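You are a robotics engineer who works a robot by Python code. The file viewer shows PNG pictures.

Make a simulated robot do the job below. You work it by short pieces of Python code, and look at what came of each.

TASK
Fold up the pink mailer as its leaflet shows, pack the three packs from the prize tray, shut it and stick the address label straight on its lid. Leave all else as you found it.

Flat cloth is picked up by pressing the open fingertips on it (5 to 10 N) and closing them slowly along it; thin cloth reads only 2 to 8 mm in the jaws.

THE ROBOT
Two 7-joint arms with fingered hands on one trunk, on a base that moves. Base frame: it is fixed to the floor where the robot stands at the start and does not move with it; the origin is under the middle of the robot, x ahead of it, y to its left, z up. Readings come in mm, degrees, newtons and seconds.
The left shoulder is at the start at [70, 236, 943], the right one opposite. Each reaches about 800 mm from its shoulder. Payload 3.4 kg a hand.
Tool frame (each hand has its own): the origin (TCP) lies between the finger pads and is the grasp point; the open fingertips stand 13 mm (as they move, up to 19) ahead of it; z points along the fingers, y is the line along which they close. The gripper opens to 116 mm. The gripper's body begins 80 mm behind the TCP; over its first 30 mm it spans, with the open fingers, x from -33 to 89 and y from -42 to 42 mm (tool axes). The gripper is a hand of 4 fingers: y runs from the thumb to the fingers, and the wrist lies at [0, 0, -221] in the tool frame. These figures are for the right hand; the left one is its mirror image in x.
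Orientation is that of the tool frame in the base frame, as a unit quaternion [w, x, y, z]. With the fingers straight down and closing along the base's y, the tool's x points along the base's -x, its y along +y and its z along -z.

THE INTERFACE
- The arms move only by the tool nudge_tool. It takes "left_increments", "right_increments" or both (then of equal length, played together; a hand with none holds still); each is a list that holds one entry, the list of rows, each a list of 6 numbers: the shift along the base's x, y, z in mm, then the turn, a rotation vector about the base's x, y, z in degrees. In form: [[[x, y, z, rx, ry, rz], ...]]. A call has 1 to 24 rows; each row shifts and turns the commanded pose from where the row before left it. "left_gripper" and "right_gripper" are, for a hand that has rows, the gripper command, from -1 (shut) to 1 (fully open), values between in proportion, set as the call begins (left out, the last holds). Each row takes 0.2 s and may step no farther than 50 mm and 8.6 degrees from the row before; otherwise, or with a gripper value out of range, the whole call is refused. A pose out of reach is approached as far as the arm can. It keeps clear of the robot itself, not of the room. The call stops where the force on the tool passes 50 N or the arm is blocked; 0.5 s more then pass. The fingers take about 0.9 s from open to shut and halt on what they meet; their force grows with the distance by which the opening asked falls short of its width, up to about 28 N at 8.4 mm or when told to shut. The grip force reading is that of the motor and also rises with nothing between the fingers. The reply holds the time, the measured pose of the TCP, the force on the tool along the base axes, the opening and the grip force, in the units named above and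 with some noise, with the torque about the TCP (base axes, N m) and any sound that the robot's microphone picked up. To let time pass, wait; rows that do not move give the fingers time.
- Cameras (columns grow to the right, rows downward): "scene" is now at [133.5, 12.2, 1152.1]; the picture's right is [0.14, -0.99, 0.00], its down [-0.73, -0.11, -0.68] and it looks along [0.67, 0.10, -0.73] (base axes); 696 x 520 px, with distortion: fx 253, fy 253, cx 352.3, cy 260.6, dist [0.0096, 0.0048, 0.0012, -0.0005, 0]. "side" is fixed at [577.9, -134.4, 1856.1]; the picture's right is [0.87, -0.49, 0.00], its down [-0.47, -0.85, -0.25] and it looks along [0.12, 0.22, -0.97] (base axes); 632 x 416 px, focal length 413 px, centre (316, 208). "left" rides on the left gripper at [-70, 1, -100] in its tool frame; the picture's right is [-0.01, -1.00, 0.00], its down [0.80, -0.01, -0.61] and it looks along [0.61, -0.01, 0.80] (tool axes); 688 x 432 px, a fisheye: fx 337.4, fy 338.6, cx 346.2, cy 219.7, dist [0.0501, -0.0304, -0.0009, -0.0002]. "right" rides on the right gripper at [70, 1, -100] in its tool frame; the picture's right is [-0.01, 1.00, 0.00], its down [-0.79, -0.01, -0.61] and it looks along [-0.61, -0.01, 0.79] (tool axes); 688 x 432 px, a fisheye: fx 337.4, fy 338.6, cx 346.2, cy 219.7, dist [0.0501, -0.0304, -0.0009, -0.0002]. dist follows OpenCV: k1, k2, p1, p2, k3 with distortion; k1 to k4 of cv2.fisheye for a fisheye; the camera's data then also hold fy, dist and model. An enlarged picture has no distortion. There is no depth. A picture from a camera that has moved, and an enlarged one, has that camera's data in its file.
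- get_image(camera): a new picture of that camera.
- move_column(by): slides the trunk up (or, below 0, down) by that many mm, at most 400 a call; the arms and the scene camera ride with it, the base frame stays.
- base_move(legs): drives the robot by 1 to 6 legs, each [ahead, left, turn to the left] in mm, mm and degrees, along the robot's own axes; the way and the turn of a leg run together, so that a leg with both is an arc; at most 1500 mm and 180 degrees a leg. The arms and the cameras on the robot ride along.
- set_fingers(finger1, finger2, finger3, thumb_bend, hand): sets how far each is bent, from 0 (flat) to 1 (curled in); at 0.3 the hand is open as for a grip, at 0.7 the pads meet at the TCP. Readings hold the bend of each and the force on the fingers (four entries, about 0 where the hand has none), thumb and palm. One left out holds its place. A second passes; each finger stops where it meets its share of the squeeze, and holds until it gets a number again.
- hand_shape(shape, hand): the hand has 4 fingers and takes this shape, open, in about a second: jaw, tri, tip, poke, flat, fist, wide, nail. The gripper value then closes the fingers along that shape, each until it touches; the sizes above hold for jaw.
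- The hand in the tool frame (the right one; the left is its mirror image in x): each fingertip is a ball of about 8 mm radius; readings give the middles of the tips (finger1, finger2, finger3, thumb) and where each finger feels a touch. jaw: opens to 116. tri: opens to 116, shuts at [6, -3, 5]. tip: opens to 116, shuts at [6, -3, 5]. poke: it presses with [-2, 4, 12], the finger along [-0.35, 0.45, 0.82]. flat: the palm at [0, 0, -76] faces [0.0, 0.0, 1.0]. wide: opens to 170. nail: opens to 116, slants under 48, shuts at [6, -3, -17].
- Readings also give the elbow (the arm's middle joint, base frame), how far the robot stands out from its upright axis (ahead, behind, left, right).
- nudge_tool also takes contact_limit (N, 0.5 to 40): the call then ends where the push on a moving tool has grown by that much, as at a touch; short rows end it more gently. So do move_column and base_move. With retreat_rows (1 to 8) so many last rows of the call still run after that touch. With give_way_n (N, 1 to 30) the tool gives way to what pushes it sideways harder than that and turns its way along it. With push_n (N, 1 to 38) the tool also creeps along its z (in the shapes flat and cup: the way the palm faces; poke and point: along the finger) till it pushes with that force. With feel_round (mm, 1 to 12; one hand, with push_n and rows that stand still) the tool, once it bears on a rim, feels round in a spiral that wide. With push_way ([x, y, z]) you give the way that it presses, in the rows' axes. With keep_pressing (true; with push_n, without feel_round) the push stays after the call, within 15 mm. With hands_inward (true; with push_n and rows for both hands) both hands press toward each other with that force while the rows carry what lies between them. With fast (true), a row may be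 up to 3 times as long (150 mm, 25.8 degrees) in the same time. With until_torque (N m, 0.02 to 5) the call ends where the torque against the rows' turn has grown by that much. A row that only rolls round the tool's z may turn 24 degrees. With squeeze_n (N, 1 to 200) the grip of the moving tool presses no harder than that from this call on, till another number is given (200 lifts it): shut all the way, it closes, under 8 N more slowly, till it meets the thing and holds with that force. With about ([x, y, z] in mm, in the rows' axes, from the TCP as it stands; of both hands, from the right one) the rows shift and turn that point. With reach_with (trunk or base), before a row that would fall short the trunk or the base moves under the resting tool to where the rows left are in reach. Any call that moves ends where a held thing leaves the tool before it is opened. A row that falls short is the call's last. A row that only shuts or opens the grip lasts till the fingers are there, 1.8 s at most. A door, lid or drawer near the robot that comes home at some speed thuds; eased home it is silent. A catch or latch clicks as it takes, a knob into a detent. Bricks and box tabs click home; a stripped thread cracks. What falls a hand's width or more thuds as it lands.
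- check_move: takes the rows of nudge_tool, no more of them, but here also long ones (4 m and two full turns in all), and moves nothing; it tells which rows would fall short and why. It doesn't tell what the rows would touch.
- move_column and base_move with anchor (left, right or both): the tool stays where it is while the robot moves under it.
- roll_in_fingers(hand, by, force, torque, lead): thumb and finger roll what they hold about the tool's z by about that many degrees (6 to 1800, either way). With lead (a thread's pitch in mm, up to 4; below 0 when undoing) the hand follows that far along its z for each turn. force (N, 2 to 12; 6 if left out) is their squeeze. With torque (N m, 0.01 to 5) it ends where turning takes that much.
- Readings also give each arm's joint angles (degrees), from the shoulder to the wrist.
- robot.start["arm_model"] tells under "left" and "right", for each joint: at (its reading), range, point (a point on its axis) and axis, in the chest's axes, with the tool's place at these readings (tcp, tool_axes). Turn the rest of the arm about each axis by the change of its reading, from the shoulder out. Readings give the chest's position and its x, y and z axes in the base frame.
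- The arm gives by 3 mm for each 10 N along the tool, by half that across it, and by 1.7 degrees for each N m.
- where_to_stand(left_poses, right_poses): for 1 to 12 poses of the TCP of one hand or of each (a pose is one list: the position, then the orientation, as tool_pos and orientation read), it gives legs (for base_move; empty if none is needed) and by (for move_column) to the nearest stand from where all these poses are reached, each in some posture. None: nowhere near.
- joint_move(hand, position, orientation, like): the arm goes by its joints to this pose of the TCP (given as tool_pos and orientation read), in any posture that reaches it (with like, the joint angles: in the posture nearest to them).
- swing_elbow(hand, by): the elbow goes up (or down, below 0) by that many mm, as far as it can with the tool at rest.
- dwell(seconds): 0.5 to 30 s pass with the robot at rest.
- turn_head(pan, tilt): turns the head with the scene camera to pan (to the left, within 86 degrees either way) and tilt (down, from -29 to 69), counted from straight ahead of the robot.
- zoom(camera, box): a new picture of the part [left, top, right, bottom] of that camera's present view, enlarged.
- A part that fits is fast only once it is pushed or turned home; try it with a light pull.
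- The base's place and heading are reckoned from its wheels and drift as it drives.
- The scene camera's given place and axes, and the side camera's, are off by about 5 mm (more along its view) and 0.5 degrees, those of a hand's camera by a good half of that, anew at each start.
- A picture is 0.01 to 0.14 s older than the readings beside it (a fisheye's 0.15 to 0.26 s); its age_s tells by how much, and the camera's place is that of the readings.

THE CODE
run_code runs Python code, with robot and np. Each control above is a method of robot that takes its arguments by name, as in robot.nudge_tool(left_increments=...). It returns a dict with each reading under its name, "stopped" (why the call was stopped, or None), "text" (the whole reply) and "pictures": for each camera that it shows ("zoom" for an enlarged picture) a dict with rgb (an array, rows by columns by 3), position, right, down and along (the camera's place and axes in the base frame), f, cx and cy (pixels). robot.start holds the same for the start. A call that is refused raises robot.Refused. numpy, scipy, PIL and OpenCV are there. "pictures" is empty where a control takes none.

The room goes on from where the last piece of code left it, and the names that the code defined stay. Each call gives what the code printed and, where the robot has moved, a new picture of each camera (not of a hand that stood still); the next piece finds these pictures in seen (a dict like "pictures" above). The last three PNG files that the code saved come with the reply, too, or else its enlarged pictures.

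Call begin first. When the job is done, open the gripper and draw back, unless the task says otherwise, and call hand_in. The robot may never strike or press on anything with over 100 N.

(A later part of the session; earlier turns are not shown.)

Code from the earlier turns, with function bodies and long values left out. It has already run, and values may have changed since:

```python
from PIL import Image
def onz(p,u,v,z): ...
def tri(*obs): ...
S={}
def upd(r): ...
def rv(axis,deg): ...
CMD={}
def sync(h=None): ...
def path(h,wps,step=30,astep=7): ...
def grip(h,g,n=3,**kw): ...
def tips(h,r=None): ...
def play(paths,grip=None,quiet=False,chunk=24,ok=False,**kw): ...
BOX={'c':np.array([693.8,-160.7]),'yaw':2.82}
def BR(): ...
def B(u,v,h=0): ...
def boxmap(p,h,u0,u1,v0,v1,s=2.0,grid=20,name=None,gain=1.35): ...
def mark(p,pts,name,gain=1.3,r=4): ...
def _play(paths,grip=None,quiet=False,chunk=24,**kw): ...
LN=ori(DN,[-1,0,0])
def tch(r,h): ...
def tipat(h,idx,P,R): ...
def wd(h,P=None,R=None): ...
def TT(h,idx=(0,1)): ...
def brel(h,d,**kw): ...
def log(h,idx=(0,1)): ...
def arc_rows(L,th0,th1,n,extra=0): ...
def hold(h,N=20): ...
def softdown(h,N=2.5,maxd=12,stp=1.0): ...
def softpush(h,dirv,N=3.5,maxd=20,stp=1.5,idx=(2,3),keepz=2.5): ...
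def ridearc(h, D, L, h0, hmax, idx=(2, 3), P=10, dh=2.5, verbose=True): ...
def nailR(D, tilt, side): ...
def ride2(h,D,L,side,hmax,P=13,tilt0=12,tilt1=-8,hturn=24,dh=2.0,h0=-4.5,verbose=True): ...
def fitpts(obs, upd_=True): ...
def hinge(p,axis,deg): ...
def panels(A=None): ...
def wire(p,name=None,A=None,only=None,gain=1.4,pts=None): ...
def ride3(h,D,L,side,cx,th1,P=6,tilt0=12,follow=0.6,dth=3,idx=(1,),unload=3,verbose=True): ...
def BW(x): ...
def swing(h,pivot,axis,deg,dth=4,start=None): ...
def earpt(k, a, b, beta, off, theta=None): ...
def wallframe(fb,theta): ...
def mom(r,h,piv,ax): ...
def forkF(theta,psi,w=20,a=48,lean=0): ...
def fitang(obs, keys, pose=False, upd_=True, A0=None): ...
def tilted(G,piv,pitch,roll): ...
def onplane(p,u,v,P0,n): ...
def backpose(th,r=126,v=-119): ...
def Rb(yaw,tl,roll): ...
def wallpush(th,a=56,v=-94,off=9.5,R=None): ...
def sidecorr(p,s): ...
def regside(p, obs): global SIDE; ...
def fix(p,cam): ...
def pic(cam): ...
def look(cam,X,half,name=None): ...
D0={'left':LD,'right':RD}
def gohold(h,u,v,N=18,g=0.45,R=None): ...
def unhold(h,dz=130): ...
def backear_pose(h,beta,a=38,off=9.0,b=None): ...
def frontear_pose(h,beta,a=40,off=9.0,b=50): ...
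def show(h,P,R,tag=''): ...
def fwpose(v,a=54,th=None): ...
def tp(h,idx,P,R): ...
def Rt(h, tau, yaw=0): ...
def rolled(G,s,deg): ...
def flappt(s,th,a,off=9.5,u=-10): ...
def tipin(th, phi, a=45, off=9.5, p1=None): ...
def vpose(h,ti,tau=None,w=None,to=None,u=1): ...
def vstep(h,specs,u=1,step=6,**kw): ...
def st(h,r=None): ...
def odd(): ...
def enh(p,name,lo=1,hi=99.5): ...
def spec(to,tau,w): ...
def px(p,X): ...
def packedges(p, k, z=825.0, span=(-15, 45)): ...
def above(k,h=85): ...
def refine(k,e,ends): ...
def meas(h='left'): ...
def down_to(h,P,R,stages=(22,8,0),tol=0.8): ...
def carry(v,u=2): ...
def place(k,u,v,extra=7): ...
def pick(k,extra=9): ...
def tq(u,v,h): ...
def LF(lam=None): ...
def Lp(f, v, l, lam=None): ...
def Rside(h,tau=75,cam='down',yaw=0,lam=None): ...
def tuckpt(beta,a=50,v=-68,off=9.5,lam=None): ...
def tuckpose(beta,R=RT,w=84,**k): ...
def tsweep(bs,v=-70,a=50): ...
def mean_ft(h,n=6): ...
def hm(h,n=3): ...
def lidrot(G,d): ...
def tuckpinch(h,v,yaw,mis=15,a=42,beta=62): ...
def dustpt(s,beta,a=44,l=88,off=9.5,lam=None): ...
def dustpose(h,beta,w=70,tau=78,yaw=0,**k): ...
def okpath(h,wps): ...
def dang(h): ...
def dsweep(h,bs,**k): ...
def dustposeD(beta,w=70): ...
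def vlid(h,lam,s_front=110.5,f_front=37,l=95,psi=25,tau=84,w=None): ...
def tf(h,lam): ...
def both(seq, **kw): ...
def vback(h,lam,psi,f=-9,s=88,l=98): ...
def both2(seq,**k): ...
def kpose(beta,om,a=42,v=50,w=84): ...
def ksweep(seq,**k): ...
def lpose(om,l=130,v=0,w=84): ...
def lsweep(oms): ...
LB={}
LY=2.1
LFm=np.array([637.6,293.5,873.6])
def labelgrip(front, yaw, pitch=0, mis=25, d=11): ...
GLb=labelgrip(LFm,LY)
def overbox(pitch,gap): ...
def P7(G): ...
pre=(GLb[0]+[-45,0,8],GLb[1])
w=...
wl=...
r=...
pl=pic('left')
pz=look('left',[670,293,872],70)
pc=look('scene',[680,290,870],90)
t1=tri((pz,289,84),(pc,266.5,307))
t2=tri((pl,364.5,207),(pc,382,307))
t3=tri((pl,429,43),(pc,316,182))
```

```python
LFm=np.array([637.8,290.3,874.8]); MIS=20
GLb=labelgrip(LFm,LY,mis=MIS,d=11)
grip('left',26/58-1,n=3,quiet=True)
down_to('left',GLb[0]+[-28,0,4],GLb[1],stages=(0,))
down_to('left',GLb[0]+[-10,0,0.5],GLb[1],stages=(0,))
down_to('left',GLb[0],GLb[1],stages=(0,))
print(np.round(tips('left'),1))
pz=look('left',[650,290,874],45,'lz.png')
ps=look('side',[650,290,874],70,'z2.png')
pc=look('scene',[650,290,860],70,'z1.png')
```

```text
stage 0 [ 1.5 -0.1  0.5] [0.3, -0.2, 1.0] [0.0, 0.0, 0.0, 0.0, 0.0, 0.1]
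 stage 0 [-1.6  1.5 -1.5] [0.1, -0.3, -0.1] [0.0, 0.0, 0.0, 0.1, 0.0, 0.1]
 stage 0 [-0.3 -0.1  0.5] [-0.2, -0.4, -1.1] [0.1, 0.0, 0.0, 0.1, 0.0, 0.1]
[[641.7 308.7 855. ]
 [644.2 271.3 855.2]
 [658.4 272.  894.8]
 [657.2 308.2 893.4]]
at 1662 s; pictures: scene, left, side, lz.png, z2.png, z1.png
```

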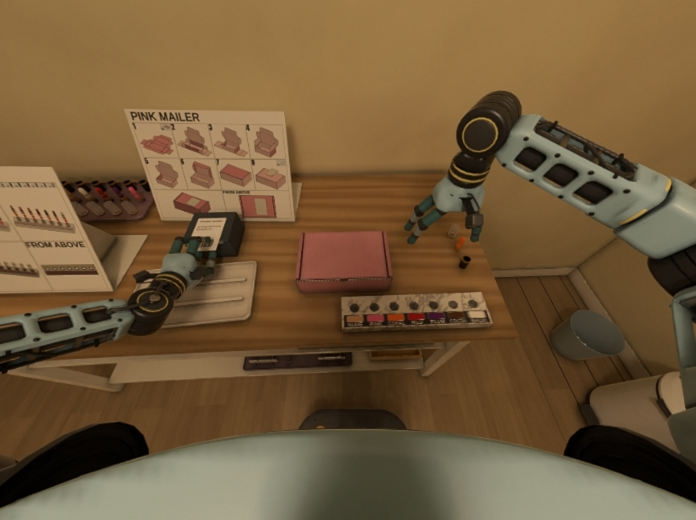

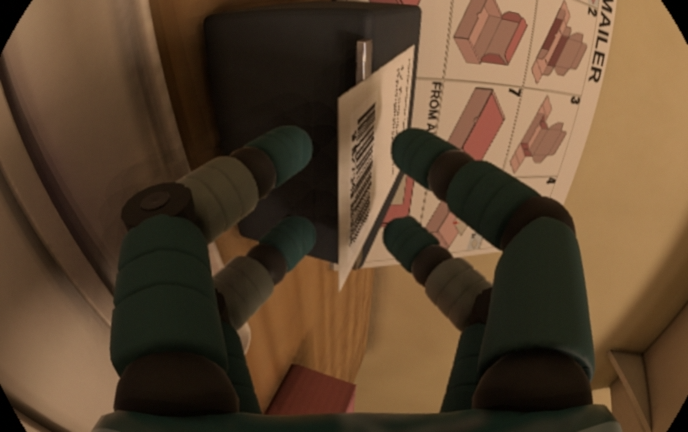

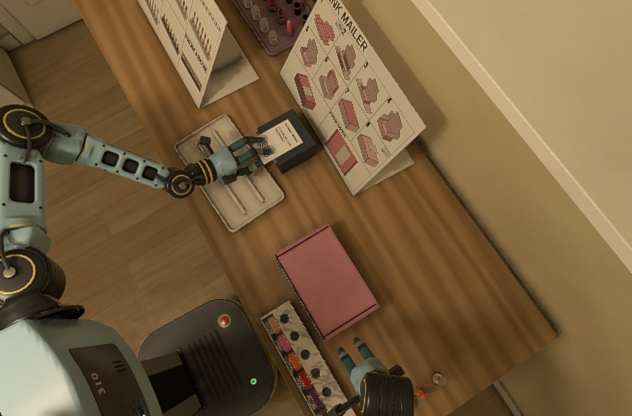

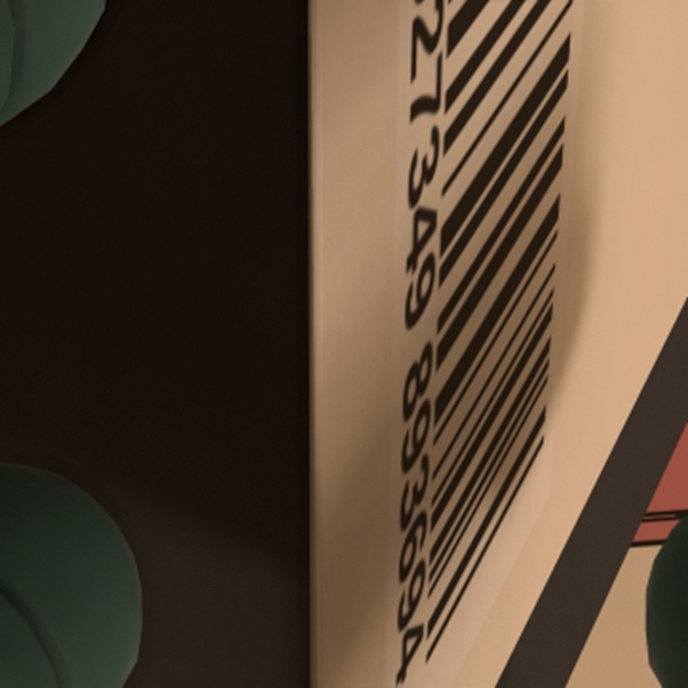

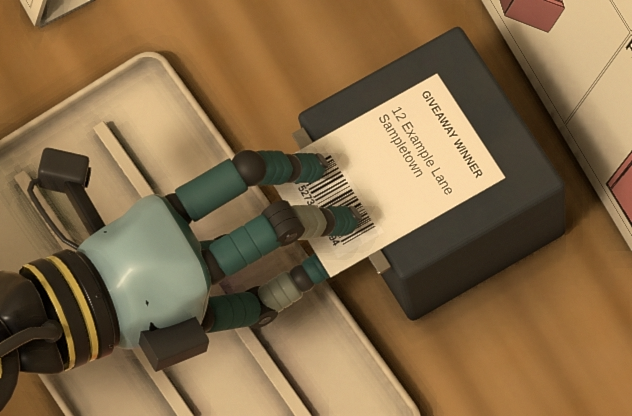

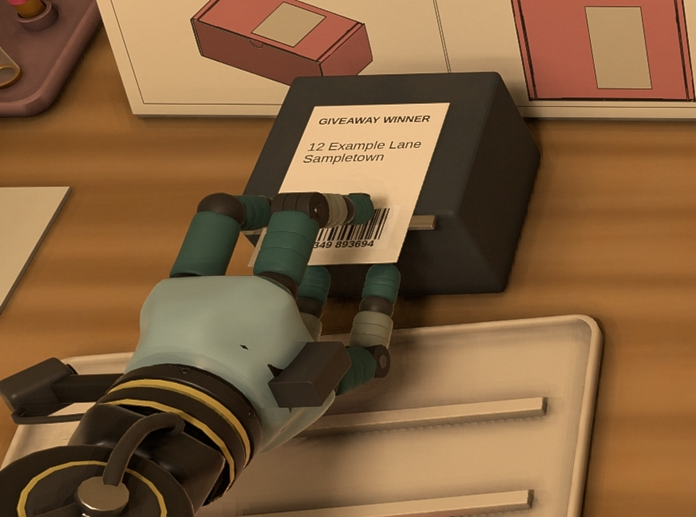

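```python
print(meas('left')); print(meas('right')); print(CMD)
print(LB, LFm, LY, BOX)
```

```text
[645.7 290.5 876.3]
[ 599.7 -282.7  988.9]
{'left': (array([649.4, 289.9, 874.7]), Rotation.from_matrix(array([[ 0. , -0.3,  0.9],
                            [-1. , -0. ,  0. ],
                            [ 0. , -0.9, -0.3]]))), 'right': (array([ 600.5, -283.2,  988.2]), Rotation.from_matrix(array([[-1., -0., -0.],
                            [-0.,  1.,  0.],
                            [ 0.,  0., -1.]])))}
{'FR': array([639.3, 255. , 872.5]), 'FL': array([636.3, 331.8, 873. ]), 'BR': array([752.9, 258.9, 874.4]), 'BL': array([751. , 335.7, 874.3]), 'barR_front': array([665.4, 243.5, 870.8]), 'barR_back': array([671.4, 243.4, 872.2])} [637.8 290.3 874.8] 2.1 {'c': array([630.1, -73.4]), 'yaw': np.float64(2.05464800481889)}
at 1662 s; pictures: none, as the robot has not moved
```

```python
z1=look('scene',[680,290,875],60,'a.png')
p=pic('left'); Image.fromarray(p['rgb']).save('b.png')
z2=look('side',[680,290,875],50,'c.png')
print(tips('left'))
```

```text
[[641.7 308.7 855. ]
 [644.2 271.3 855.2]
 [658.4 272.  894.8]
 [657.2 308.2 893.4]]
at 1662 s; pictures: a.png, b.png, c.png
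```

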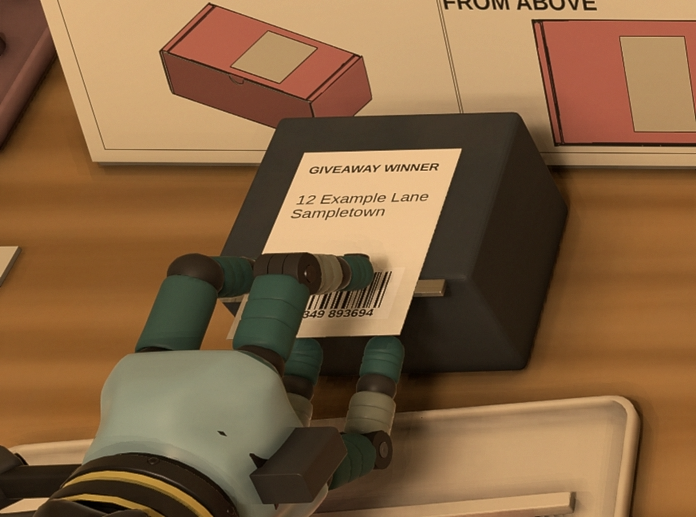

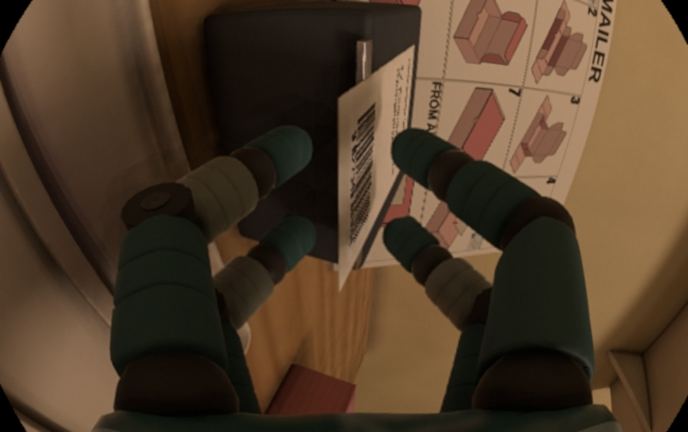

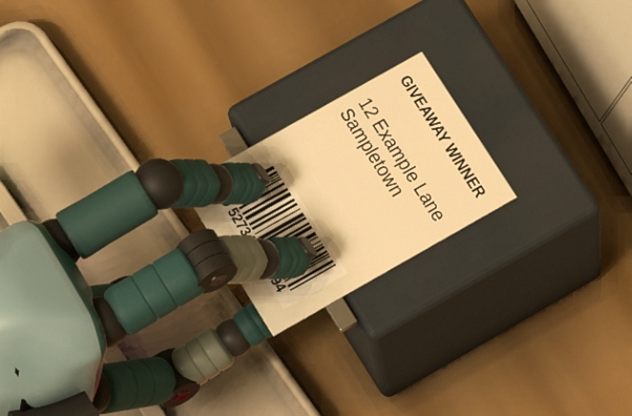

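```python
F0=mean_ft('left',3); print(F0)
r=grip('left',14/58-1,n=4,squeeze_n=10)
r=grip('left',-1,n=6,squeeze_n=10)
st('left'); print(tips('left'))
print(mean_ft('left',3))
z1=look('scene',[680,290,875],60,'a.png')
p=pic('left'); Image.fromarray(p['rgb']).save('b.png')
z2=look('side',[680,290,875],50,'c.png')
```

```text
(array([0. , 0.2, 0. ]), array([0., 0., 0.]))
L p=[645.7 290.5 876.3] z=[0.94, 0.03, -0.34] y=[-0.34, -0.01, -0.94] F=[0.0, 0.0, -1.2] w=14.2 g=0.1 ff=[0.0, 0.1, 0.1, 0.1, 0.0, 0.1]
L p=[646.6 290.3 876. ] z=[0.94, 0.03, -0.34] y=[-0.34, -0.01, -0.94] F=[2.0, 0.4, 0.8] w=0.0 g=9.3 ff=[8.6, 7.3, 8.1, 0.1, 9.2, 0.0]
left_touch: [[-19.1, -0.4, 2.7], [19.3, 1.1, 2.5], [18.9, -0.8, 6.0], [-17.9, -1.0, 6.2]]
w 0 in [363.2  69.3] out [362.6  80.8] F [2.  0.3 0.8] M [-0.04, -0.04, 0.0] [8.6, 7.3, 8.1, 0.1, 9.2, 0.0]  []
[[647.6 309.5 868.9]
 [648.4 271.8 868.7]
 [653.  271.5 880.2]
 [651.9 309.  880.3]]
(array([2.9, 0.4, 2. ]), array([ 0. , -0.1, -0. ]))
at 1669 s; pictures: scene, left, side, a.png, b.png, c.png
```

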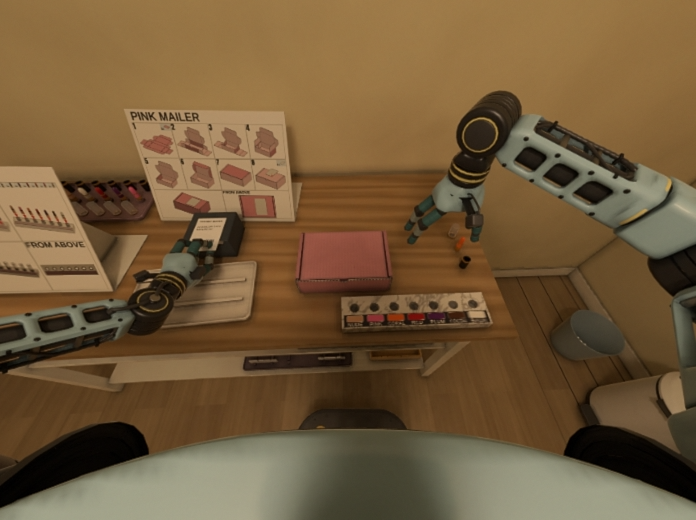

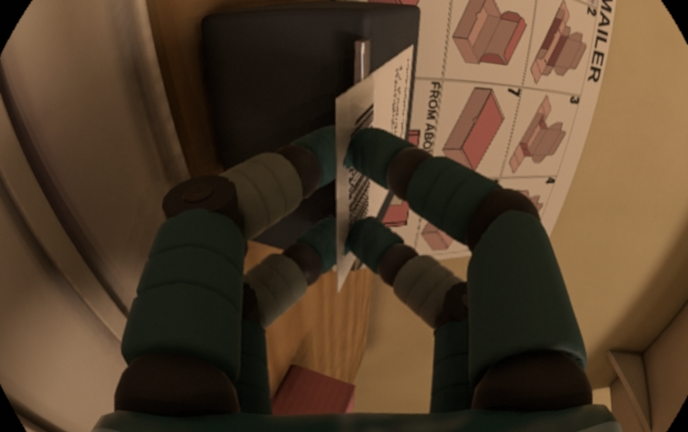

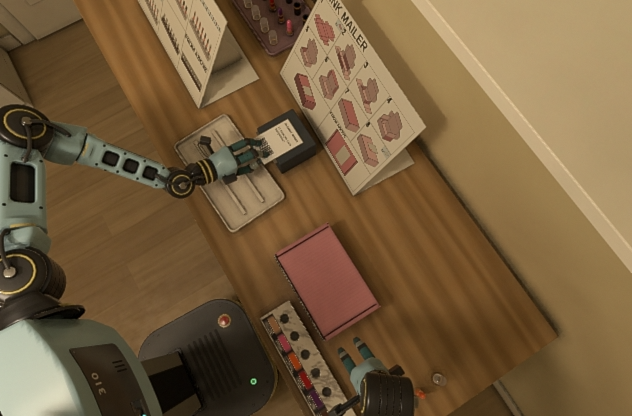

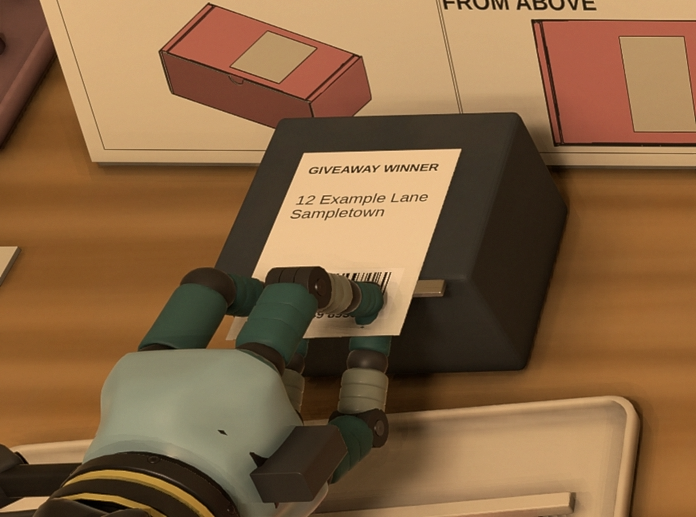

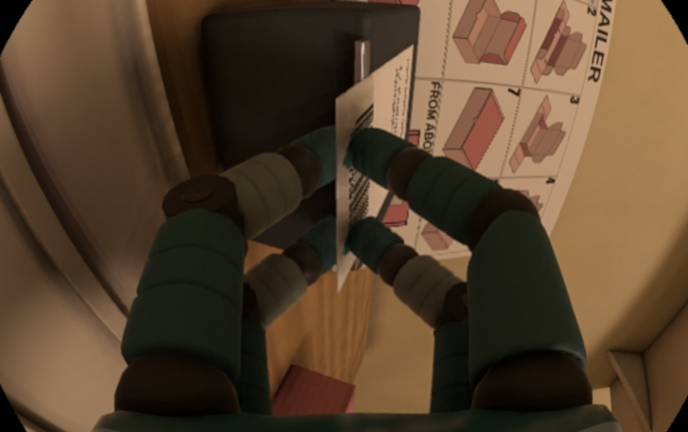

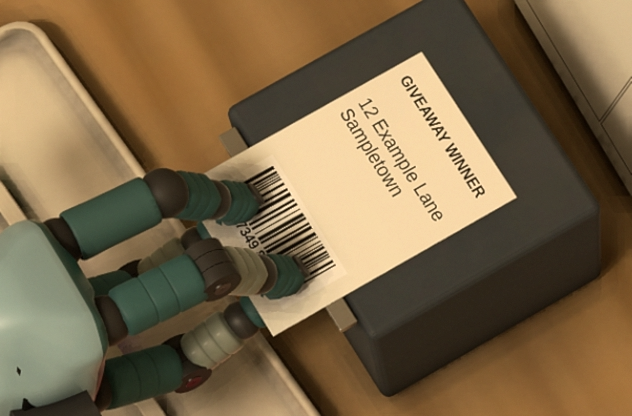

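```python
def pulls(h,d,n,lim=12):
    for i in range(n):
        P,R=CMD[h]
        r=play({h:[(P+np.array(d),R),(P+np.array(d),R)]},quiet=True)
        print(i,np.round(meas(h),1),S[h+'_ft_force'],S[h+'_torque'],S[h+'_finger forces'],[l for l in r['text'].split('\n') if 'sound' in l.lower() or 'heard' in l.lower()])
        if np.linalg.norm(S[h+'_ft_force'])>lim or r.get('stopped'): print('lim',r.get('stopped')); break
pulls('left',[-1.5,0,0.4],6,lim=8)
z1=look('scene',[680,290,875],60,'a.png')
p=pic('left'); Image.fromarray(p['rgb']).save('b.png')
z2=look('side',[680,290,875],50,'c.png')
```

```text
0 [646.5 290.3 875.9] [4.0, 0.9, 1.5] [0.0, -0.05, -0.01] [8.4, 7.2, 8.5, 0.0, 9.2, 0.0] []
1 [646.2 290.2 875.9] [6.8, 1.5, 0.9] [0.03, -0.03, 0.0] [8.4, 7.4, 8.2, 0.0, 8.8, 0.0] []
2 [646.3 290.6 876.5] [9.1, 1.1, 0.8] [-0.02, -0.09, 0.02] [8.5, 7.3, 7.8, 0.0, 8.7, 0.0] []
lim None
at 1670 s; pictures: scene, side, a.png, b.png, c.png
```

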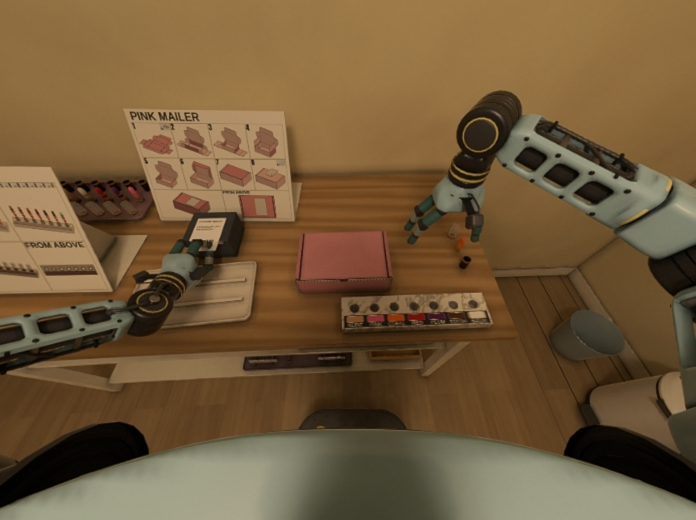

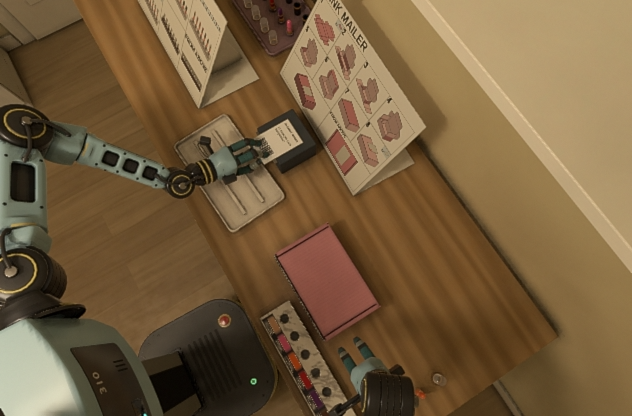

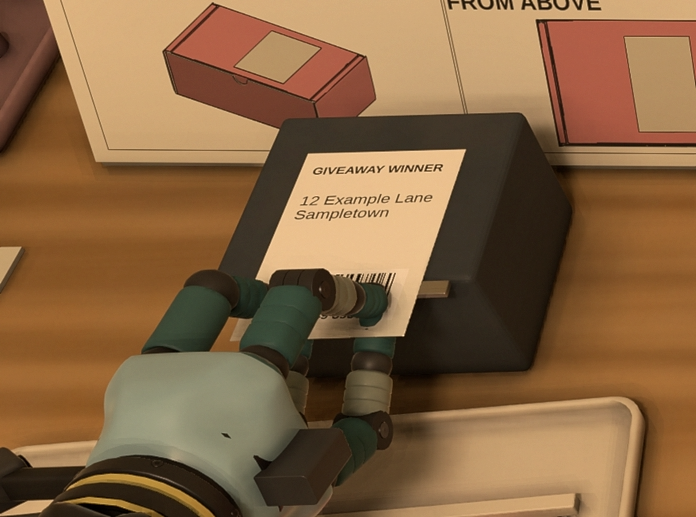

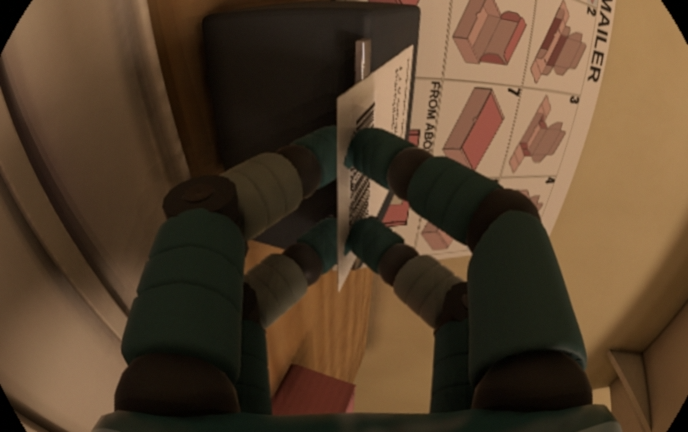

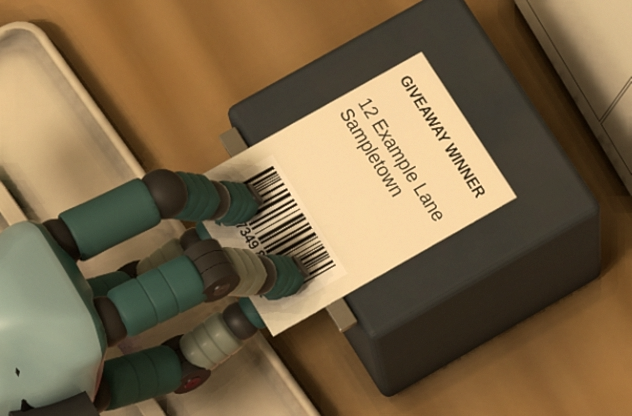

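```python
pulls('left',[2.0,0,0],2,lim=20)
pulls('left',[0,0,1.2],6,lim=7)
z1=look('scene',[680,290,875],60,'a.png')
p=pic('left'); Image.fromarray(p['rgb']).save('b.png')
z2=look('side',[680,290,875],50,'c.png')
```

```text
0 [643.4 289.3 877.4] [-0.1, 0.5, 0.7] [0.01, -0.06, -0.01] [9.2, 8.0, 8.4, 0.0, 9.6, 0.0] []
1 [644.8 289.  877.8] [0.0, -0.7, -0.1] [0.0, -0.08, 0.01] [9.3, 8.1, 8.4, 0.0, 9.6, 0.1] []
0 [645.  289.  877.8] [-0.3, -0.1, 0.3] [0.0, -0.08, -0.01] [9.2, 8.0, 8.5, 0.0, 9.7, 0.0] []
1 [646.3 289.8 879.6] [0.7, 0.5, 0.4] [-0.03, -0.05, 0.05] [9.1, 7.2, 7.9, 0.0, 8.9, 0.0] []
2 [647.  290.  880.4] [-0.4, -0.2, 0.5] [0.01, -0.08, 0.01] [9.0, 7.3, 7.7, 0.0, 8.8, 0.0] []
3 [646.3 288.9 883.8] [-0.6, -1.5, 0.5] [0.04, -0.03, 0.02] [9.0, 7.2, 7.8, 0.0, 8.9, 0.1] []
4 [646.3 289.2 884.1] [-0.1, -0.5, 0.4] [-0.02, -0.03, -0.01] [9.0, 7.2, 7.7, 0.1, 8.8, 0.1] []
5 [645.7 289.5 884.2] [0.5, 0.6, 0.2] [-0.01, -0.03, 0.04] [9.0, 7.2, 7.7, 0.0, 8.8, 0.0] []
at 1675 s; pictures: scene, left, side, a.png, b.png, c.png
```

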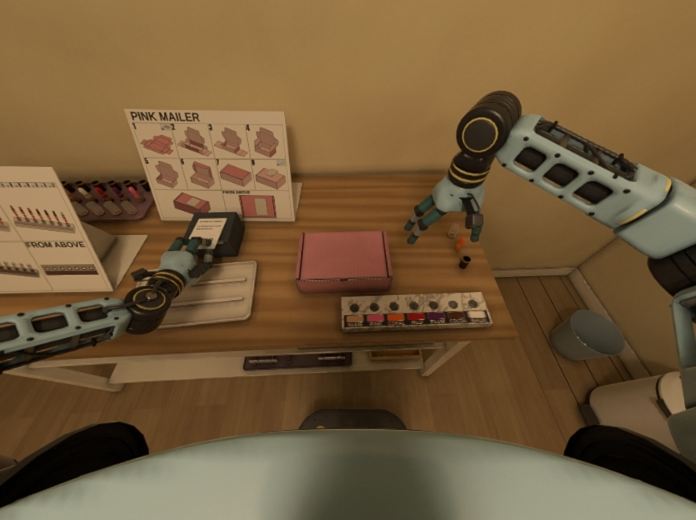

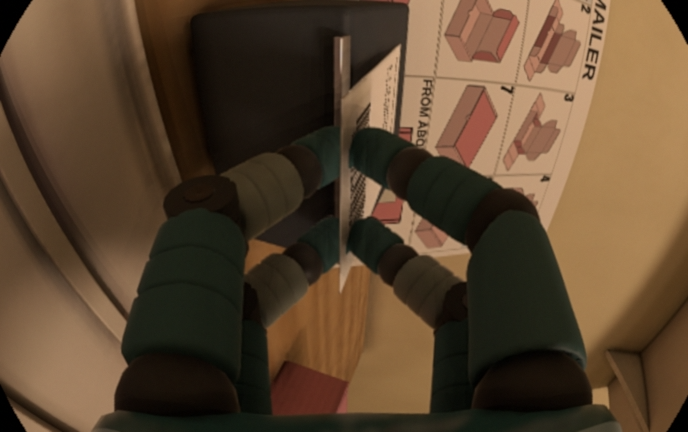

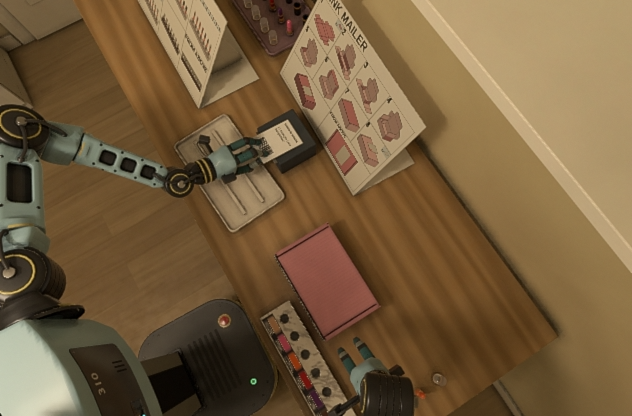

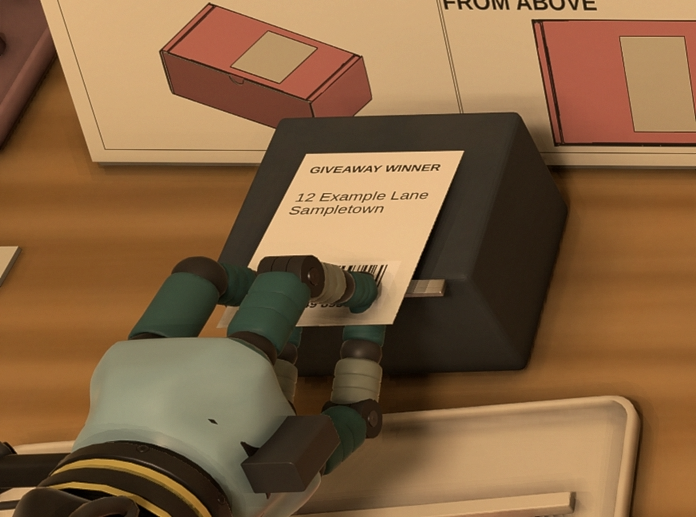

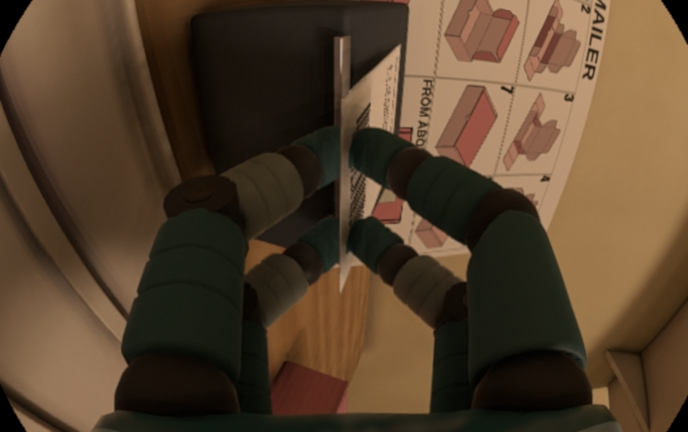

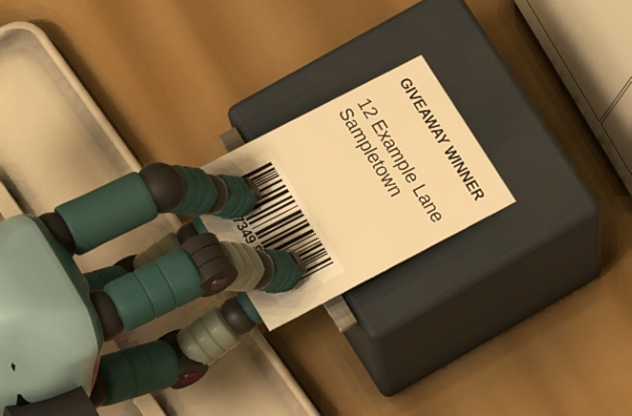

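```python
P,R=CMD['left']
r=play({'left':path('left',[(P+[0,0,40],R),(P+[-5,0,75],R)],step=4)})
upd(robot.dwell(seconds=0.5)); st('left'); print(tips('left'))
z1=look('scene',[690,290,925],70,'a.png')
p=pic('left'); Image.fromarray(p['rgb']).save('b.png')
z2=look('side',[690,290,925],50,'c.png')
```

```text
L p=[641.8 290.9 960.1] z=[0.94, 0.03, -0.35] y=[-0.35, -0.01, -0.94] F=[0.0, -0.1, -0.1] w=0.0 g=9.8 ff=[8.8, 7.2, 7.4, 0.1, 8.7, 0.1]
left_touch: [[-17.9, -1.4, 4.2], [19.4, 0.6, 3.9], [17.3, -1.3, 4.0], [-18.3, -1.2, 5.5]]
w 0 in [363.6 153.8] out [363.2 165.1] F [ 0.7 -0.  -0.8] M [0.02, 0.0, 0.04] [8.8, 7.2, 7.4, 0.0, 8.7, 0.0]  []
[[643.8 309.9 953.6]
 [644.3 272.2 953.1]
 [648.3 272.2 964. ]
 [646.6 309.2 965.2]]
at 1680 s; pictures: scene, left, side, a.png, b.png, c.png
```

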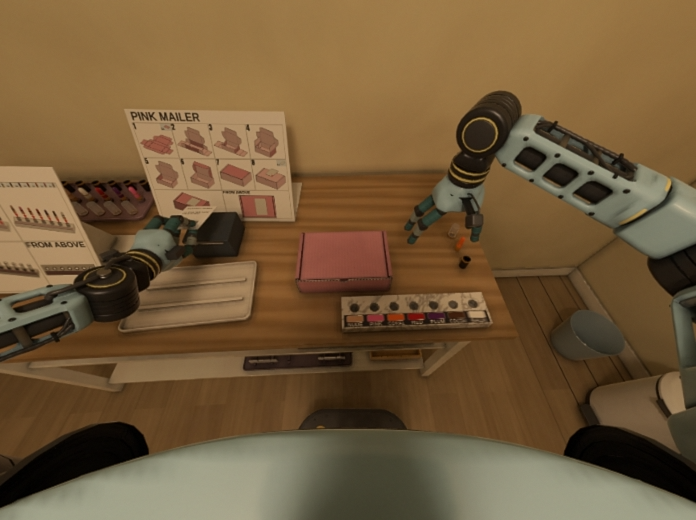

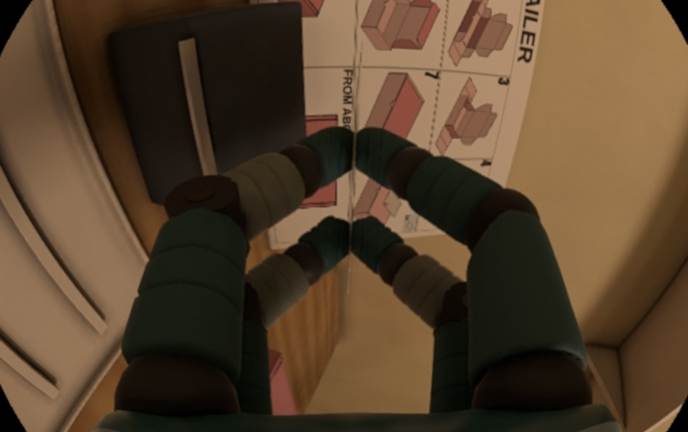

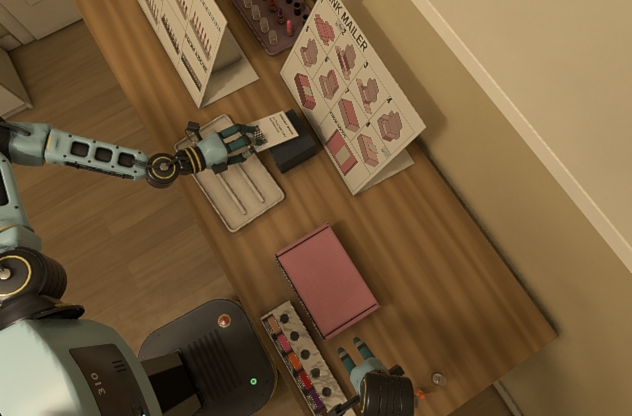

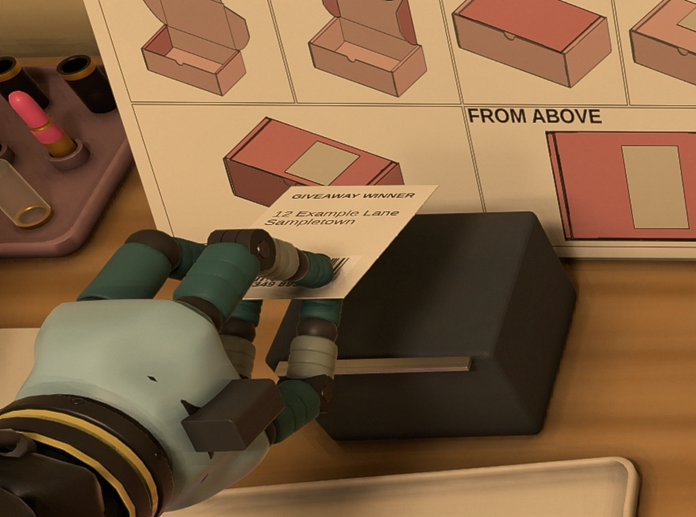

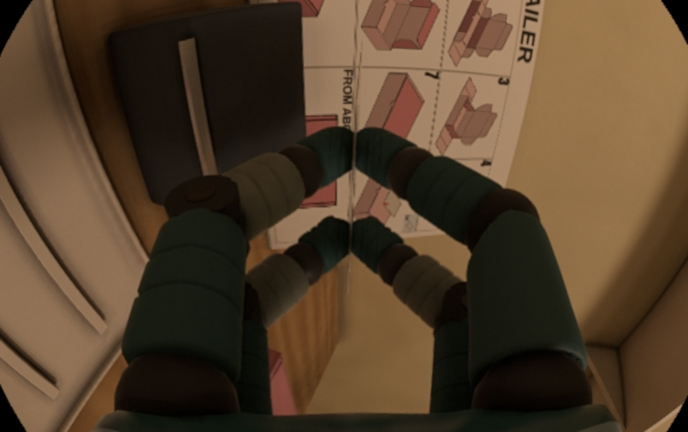

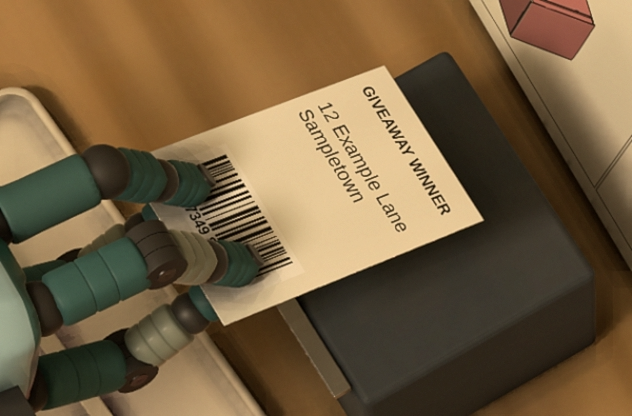

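```python
zs=look('scene',B(0,0,70),150,'a.png')
zd=look('side',B(0,0,70),140,'b.png')
print(S['chest'] if 'chest' in S else [k for k in S.keys()])
```

```text
['stopped', 'text', 't', 'left_tool_pos', 'left_orientation', 'left_ft_force', 'left_mean force', 'left_torque', 'left_gripper_width', 'left_grasp_force', 'left_shape', 'left_bend', 'left_finger forces', 'left_fingertips', 'left_touch', 'left_joint angles', 'left_elbow', 'right_tool_pos', 'right_orientation', 'right_ft_force', 'right_mean force', 'right_torque', 'right_gripper_width', 'right_grasp_force', 'right_shape', 'right_bend', 'right_finger forces', 'right_fingertips', 'right_joint angles', 'right_elbow', 'trunk travel left (down, up)', 'robot x, y, heading', 'stands out', 'chest position', 'chest axes', 'head pan, tilt']
at 1680 s; pictures: a.png, b.png
```

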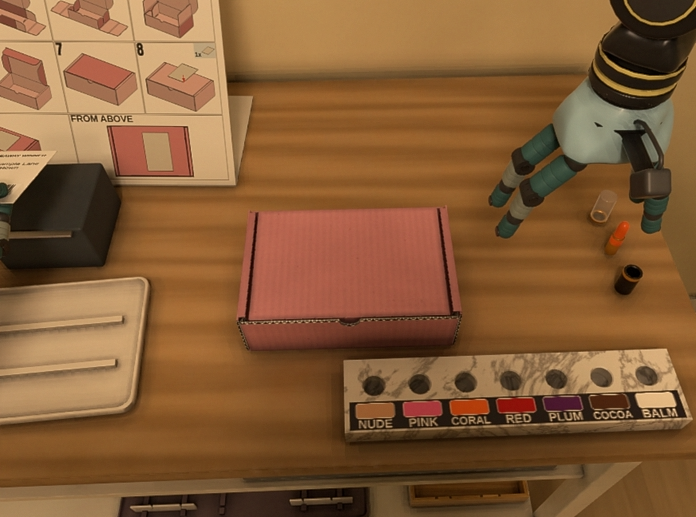

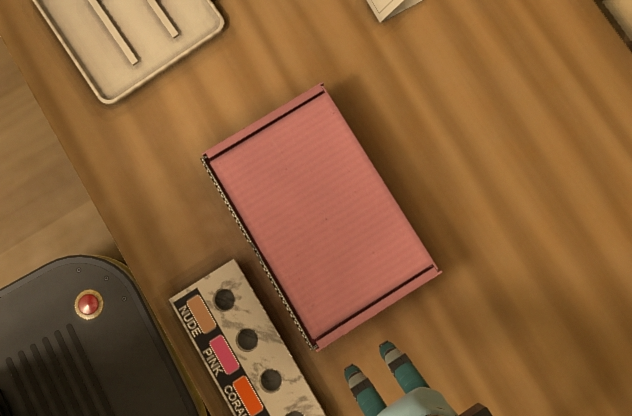

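```python
zs=look('scene',B(0,0,70),90)
zd=look('side',B(0,0,70),70)
a=boxmap(zs,70.5,-95,95,-135,135,s=3,grid=20,name='a.png')
b=boxmap(zd,70.5,-95,95,-135,135,s=3,grid=20,name='b.png')
p=pic('scene'); z=robot.zoom(camera='scene',box=[225,180,297,228])['pictures']['zoom']; Image.fromarray(np.clip(z['rgb']*1.3,0,255).astype(np.uint8)).save('c.png')
print(S['chest position'])
```

```text
[121.6, -94.2, 1193.8]
at 1680 s; pictures: a.png, b.png, c.png
```

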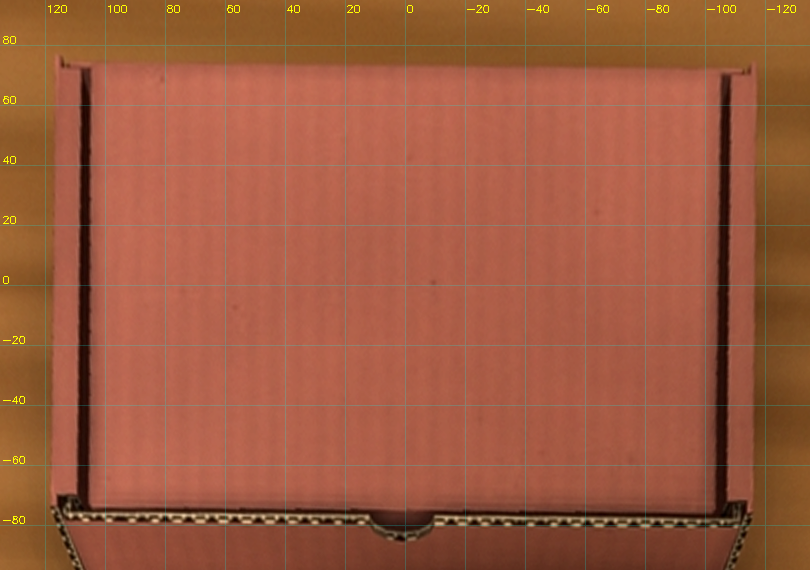

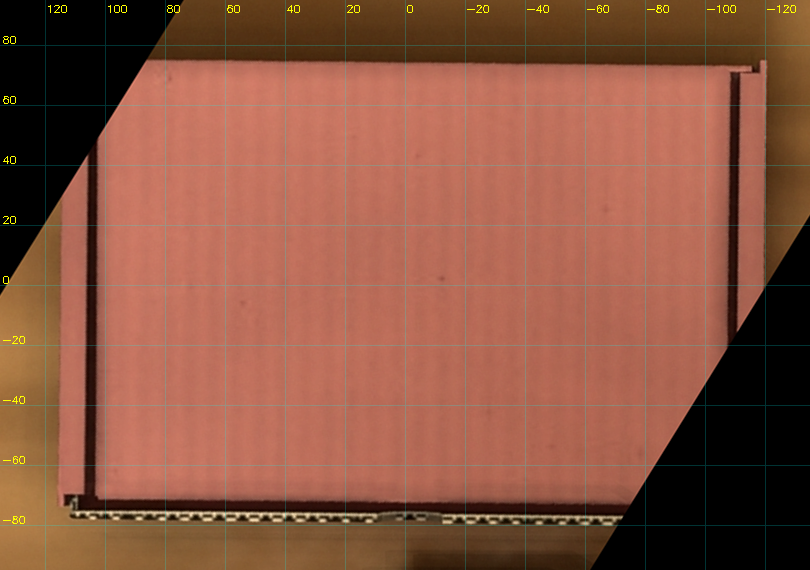

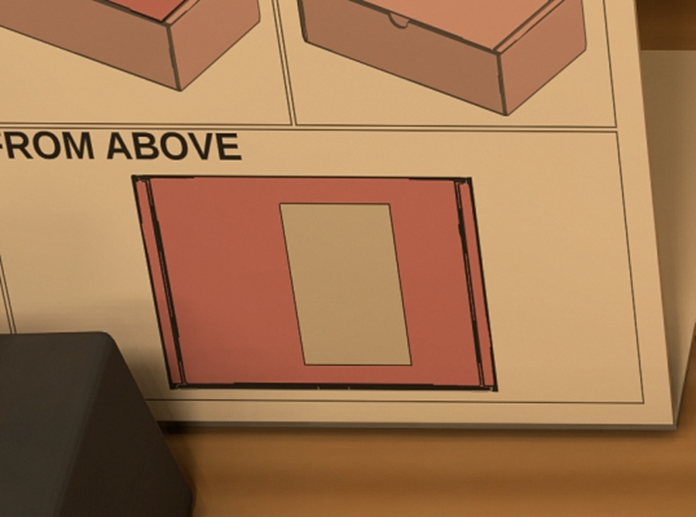

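```python
BOX['c']=B(-0.8,0.7)[:2]; BOX['yaw']=1.47
def overbox2(pitch,gap,mis=0,du=0,dv=0,dyaw=0):
    far=B(57.8+du,-20.5+dv,70.3+gap); Lf=rv([0,0,1],BOX['yaw']+dyaw)*rv([0,1,0],pitch)
    return labelgrip(far-Lf.apply([114.5,0,0]),BOX['yaw']+dyaw,pitch,mis=mis,d=11)
P,R=CMD['left']
for pit,gap,mis in ((25,40,0),(25,0,0),(30,0,0),(10,0,20),(10,0,25)):
    show('left',*overbox2(pit,gap,mis),tag=str((pit,gap,mis)))
wps=[(np.array([610,200,965.]),R),(np.array([590,80,965.]),overbox2(25,40)[1]),overbox2(25,40),overbox2(25,0),overbox2(10,0,20)]
okpath('left',wps)
for tau in (0,15,25,35):
    Rr=Rt('right',tau); Pr=B(48,-20.5,80); show('right',Pr,Rr,tag=str(tau))
    okpath('right',[(B(48,-150,170),Rr),(Pr+[0,0,40],Rr),(Pr,Rr)])
```

```text
(25, 40, 0) B [-38.7 -20.5 155.3] z [ 0.9  0.  -0.4] y [-0.4 -0.  -0.9] x [ 0. -1.  0.] wd 344.0
(25, 0, 0) B [-38.7 -20.5 115.3] z [ 0.9  0.  -0.4] y [-0.4 -0.  -0.9] x [ 0. -1.  0.] wd 363.0
(30, 0, 0) B [-34.4 -20.5 123.5] z [ 0.9  0.  -0.5] y [-0.5 -0.  -0.9] x [ 0. -1.  0.] wd 358.0
(10, 0, 20) B [-46.7 -20.5  89.8] z [ 0.9  0.  -0.5] y [-0.5 -0.  -0.9] x [ 0. -1.  0.] wd 368.0
(10, 0, 25) B [-46.6 -20.5  90. ] z [ 0.8  0.  -0.6] y [-0.6 -0.  -0.8] x [ 0. -1.  0.] wd 365.0
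left every row is in reach
0 B [ 48.  -20.5  80. ] z [ 0.  0. -1.] y [-0.  1.  0.] x [-1. -0. -0.] wd 554.0
right every row is in reach
15 B [ 48.  -20.5  80. ] z [-0.   0.3 -1. ] y [-0.   1.   0.3] x [-1. -0. -0.] wd 534.0
right every row is in reach
25 B [ 48.  -20.5  80. ] z [-0.   0.4 -0.9] y [-0.   0.9  0.4] x [-1. -0.  0.] wd 527.0
right every row is in reach
35 B [ 48.  -20.5  80. ] z [-0.   0.6 -0.8] y [-0.   0.8  0.6] x [-1. -0.  0.] wd 524.0
right every row is in reach
at 1680 s; pictures: scene, side
```

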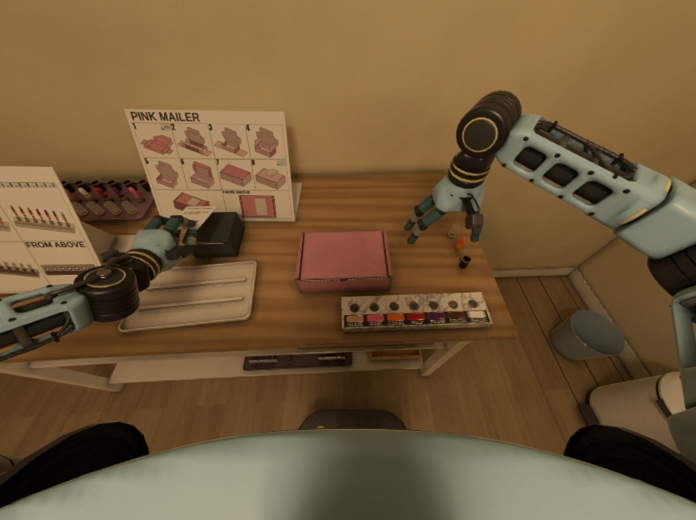

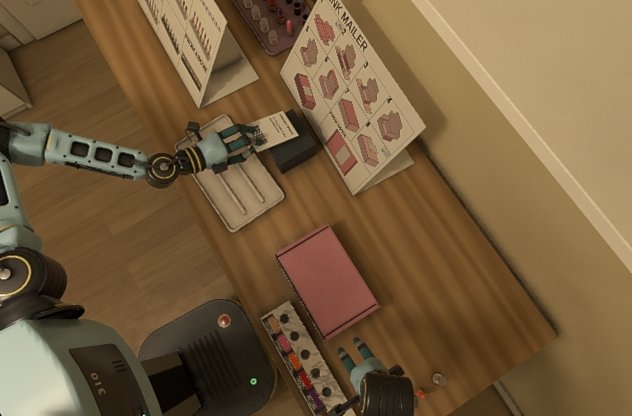

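```python
P,R=CMD['left']
wps=[(np.array([610,200,968.]),R),(np.array([590,80,968.]),overbox2(25,40)[1]),overbox2(25,45)]
r=play({'left':path('left',wps,step=14,astep=2)})
upd(robot.dwell(seconds=1)); st('left')
z1=look('scene',B(10,-20,130),75,'a.png')
p=pic('left'); Image.fromarray(p['rgb']).save('b.png')
z2=look('side',B(0,-20,130),55,'c.png')
```

```text
L p=[589.3 -93.4 960.9] z=[0.9, 0.02, -0.43] y=[-0.43, -0.01, -0.9] F=[-0.1, -0.4, 0.0] w=0.0 g=10.1 ff=[9.9, 7.3, 7.3, 0.0, 9.9, 0.1]
left_touch: [[-17.9, -1.7, 3.7], [19.9, 0.8, 3.8], [17.7, -1.3, 3.5], [-18.2, -1.2, 4.5]]
w 0 in [-19.7 154.6] out [-19.8 164.6] F [-0.1 -1.  -0.6] M [-0.04, -0.01, -0.02] [9.9, 7.4, 7.3, 0.1, 9.9, 0.0]  []
at 1689 s; pictures: scene, left, side, a.png, b.png, c.png
```

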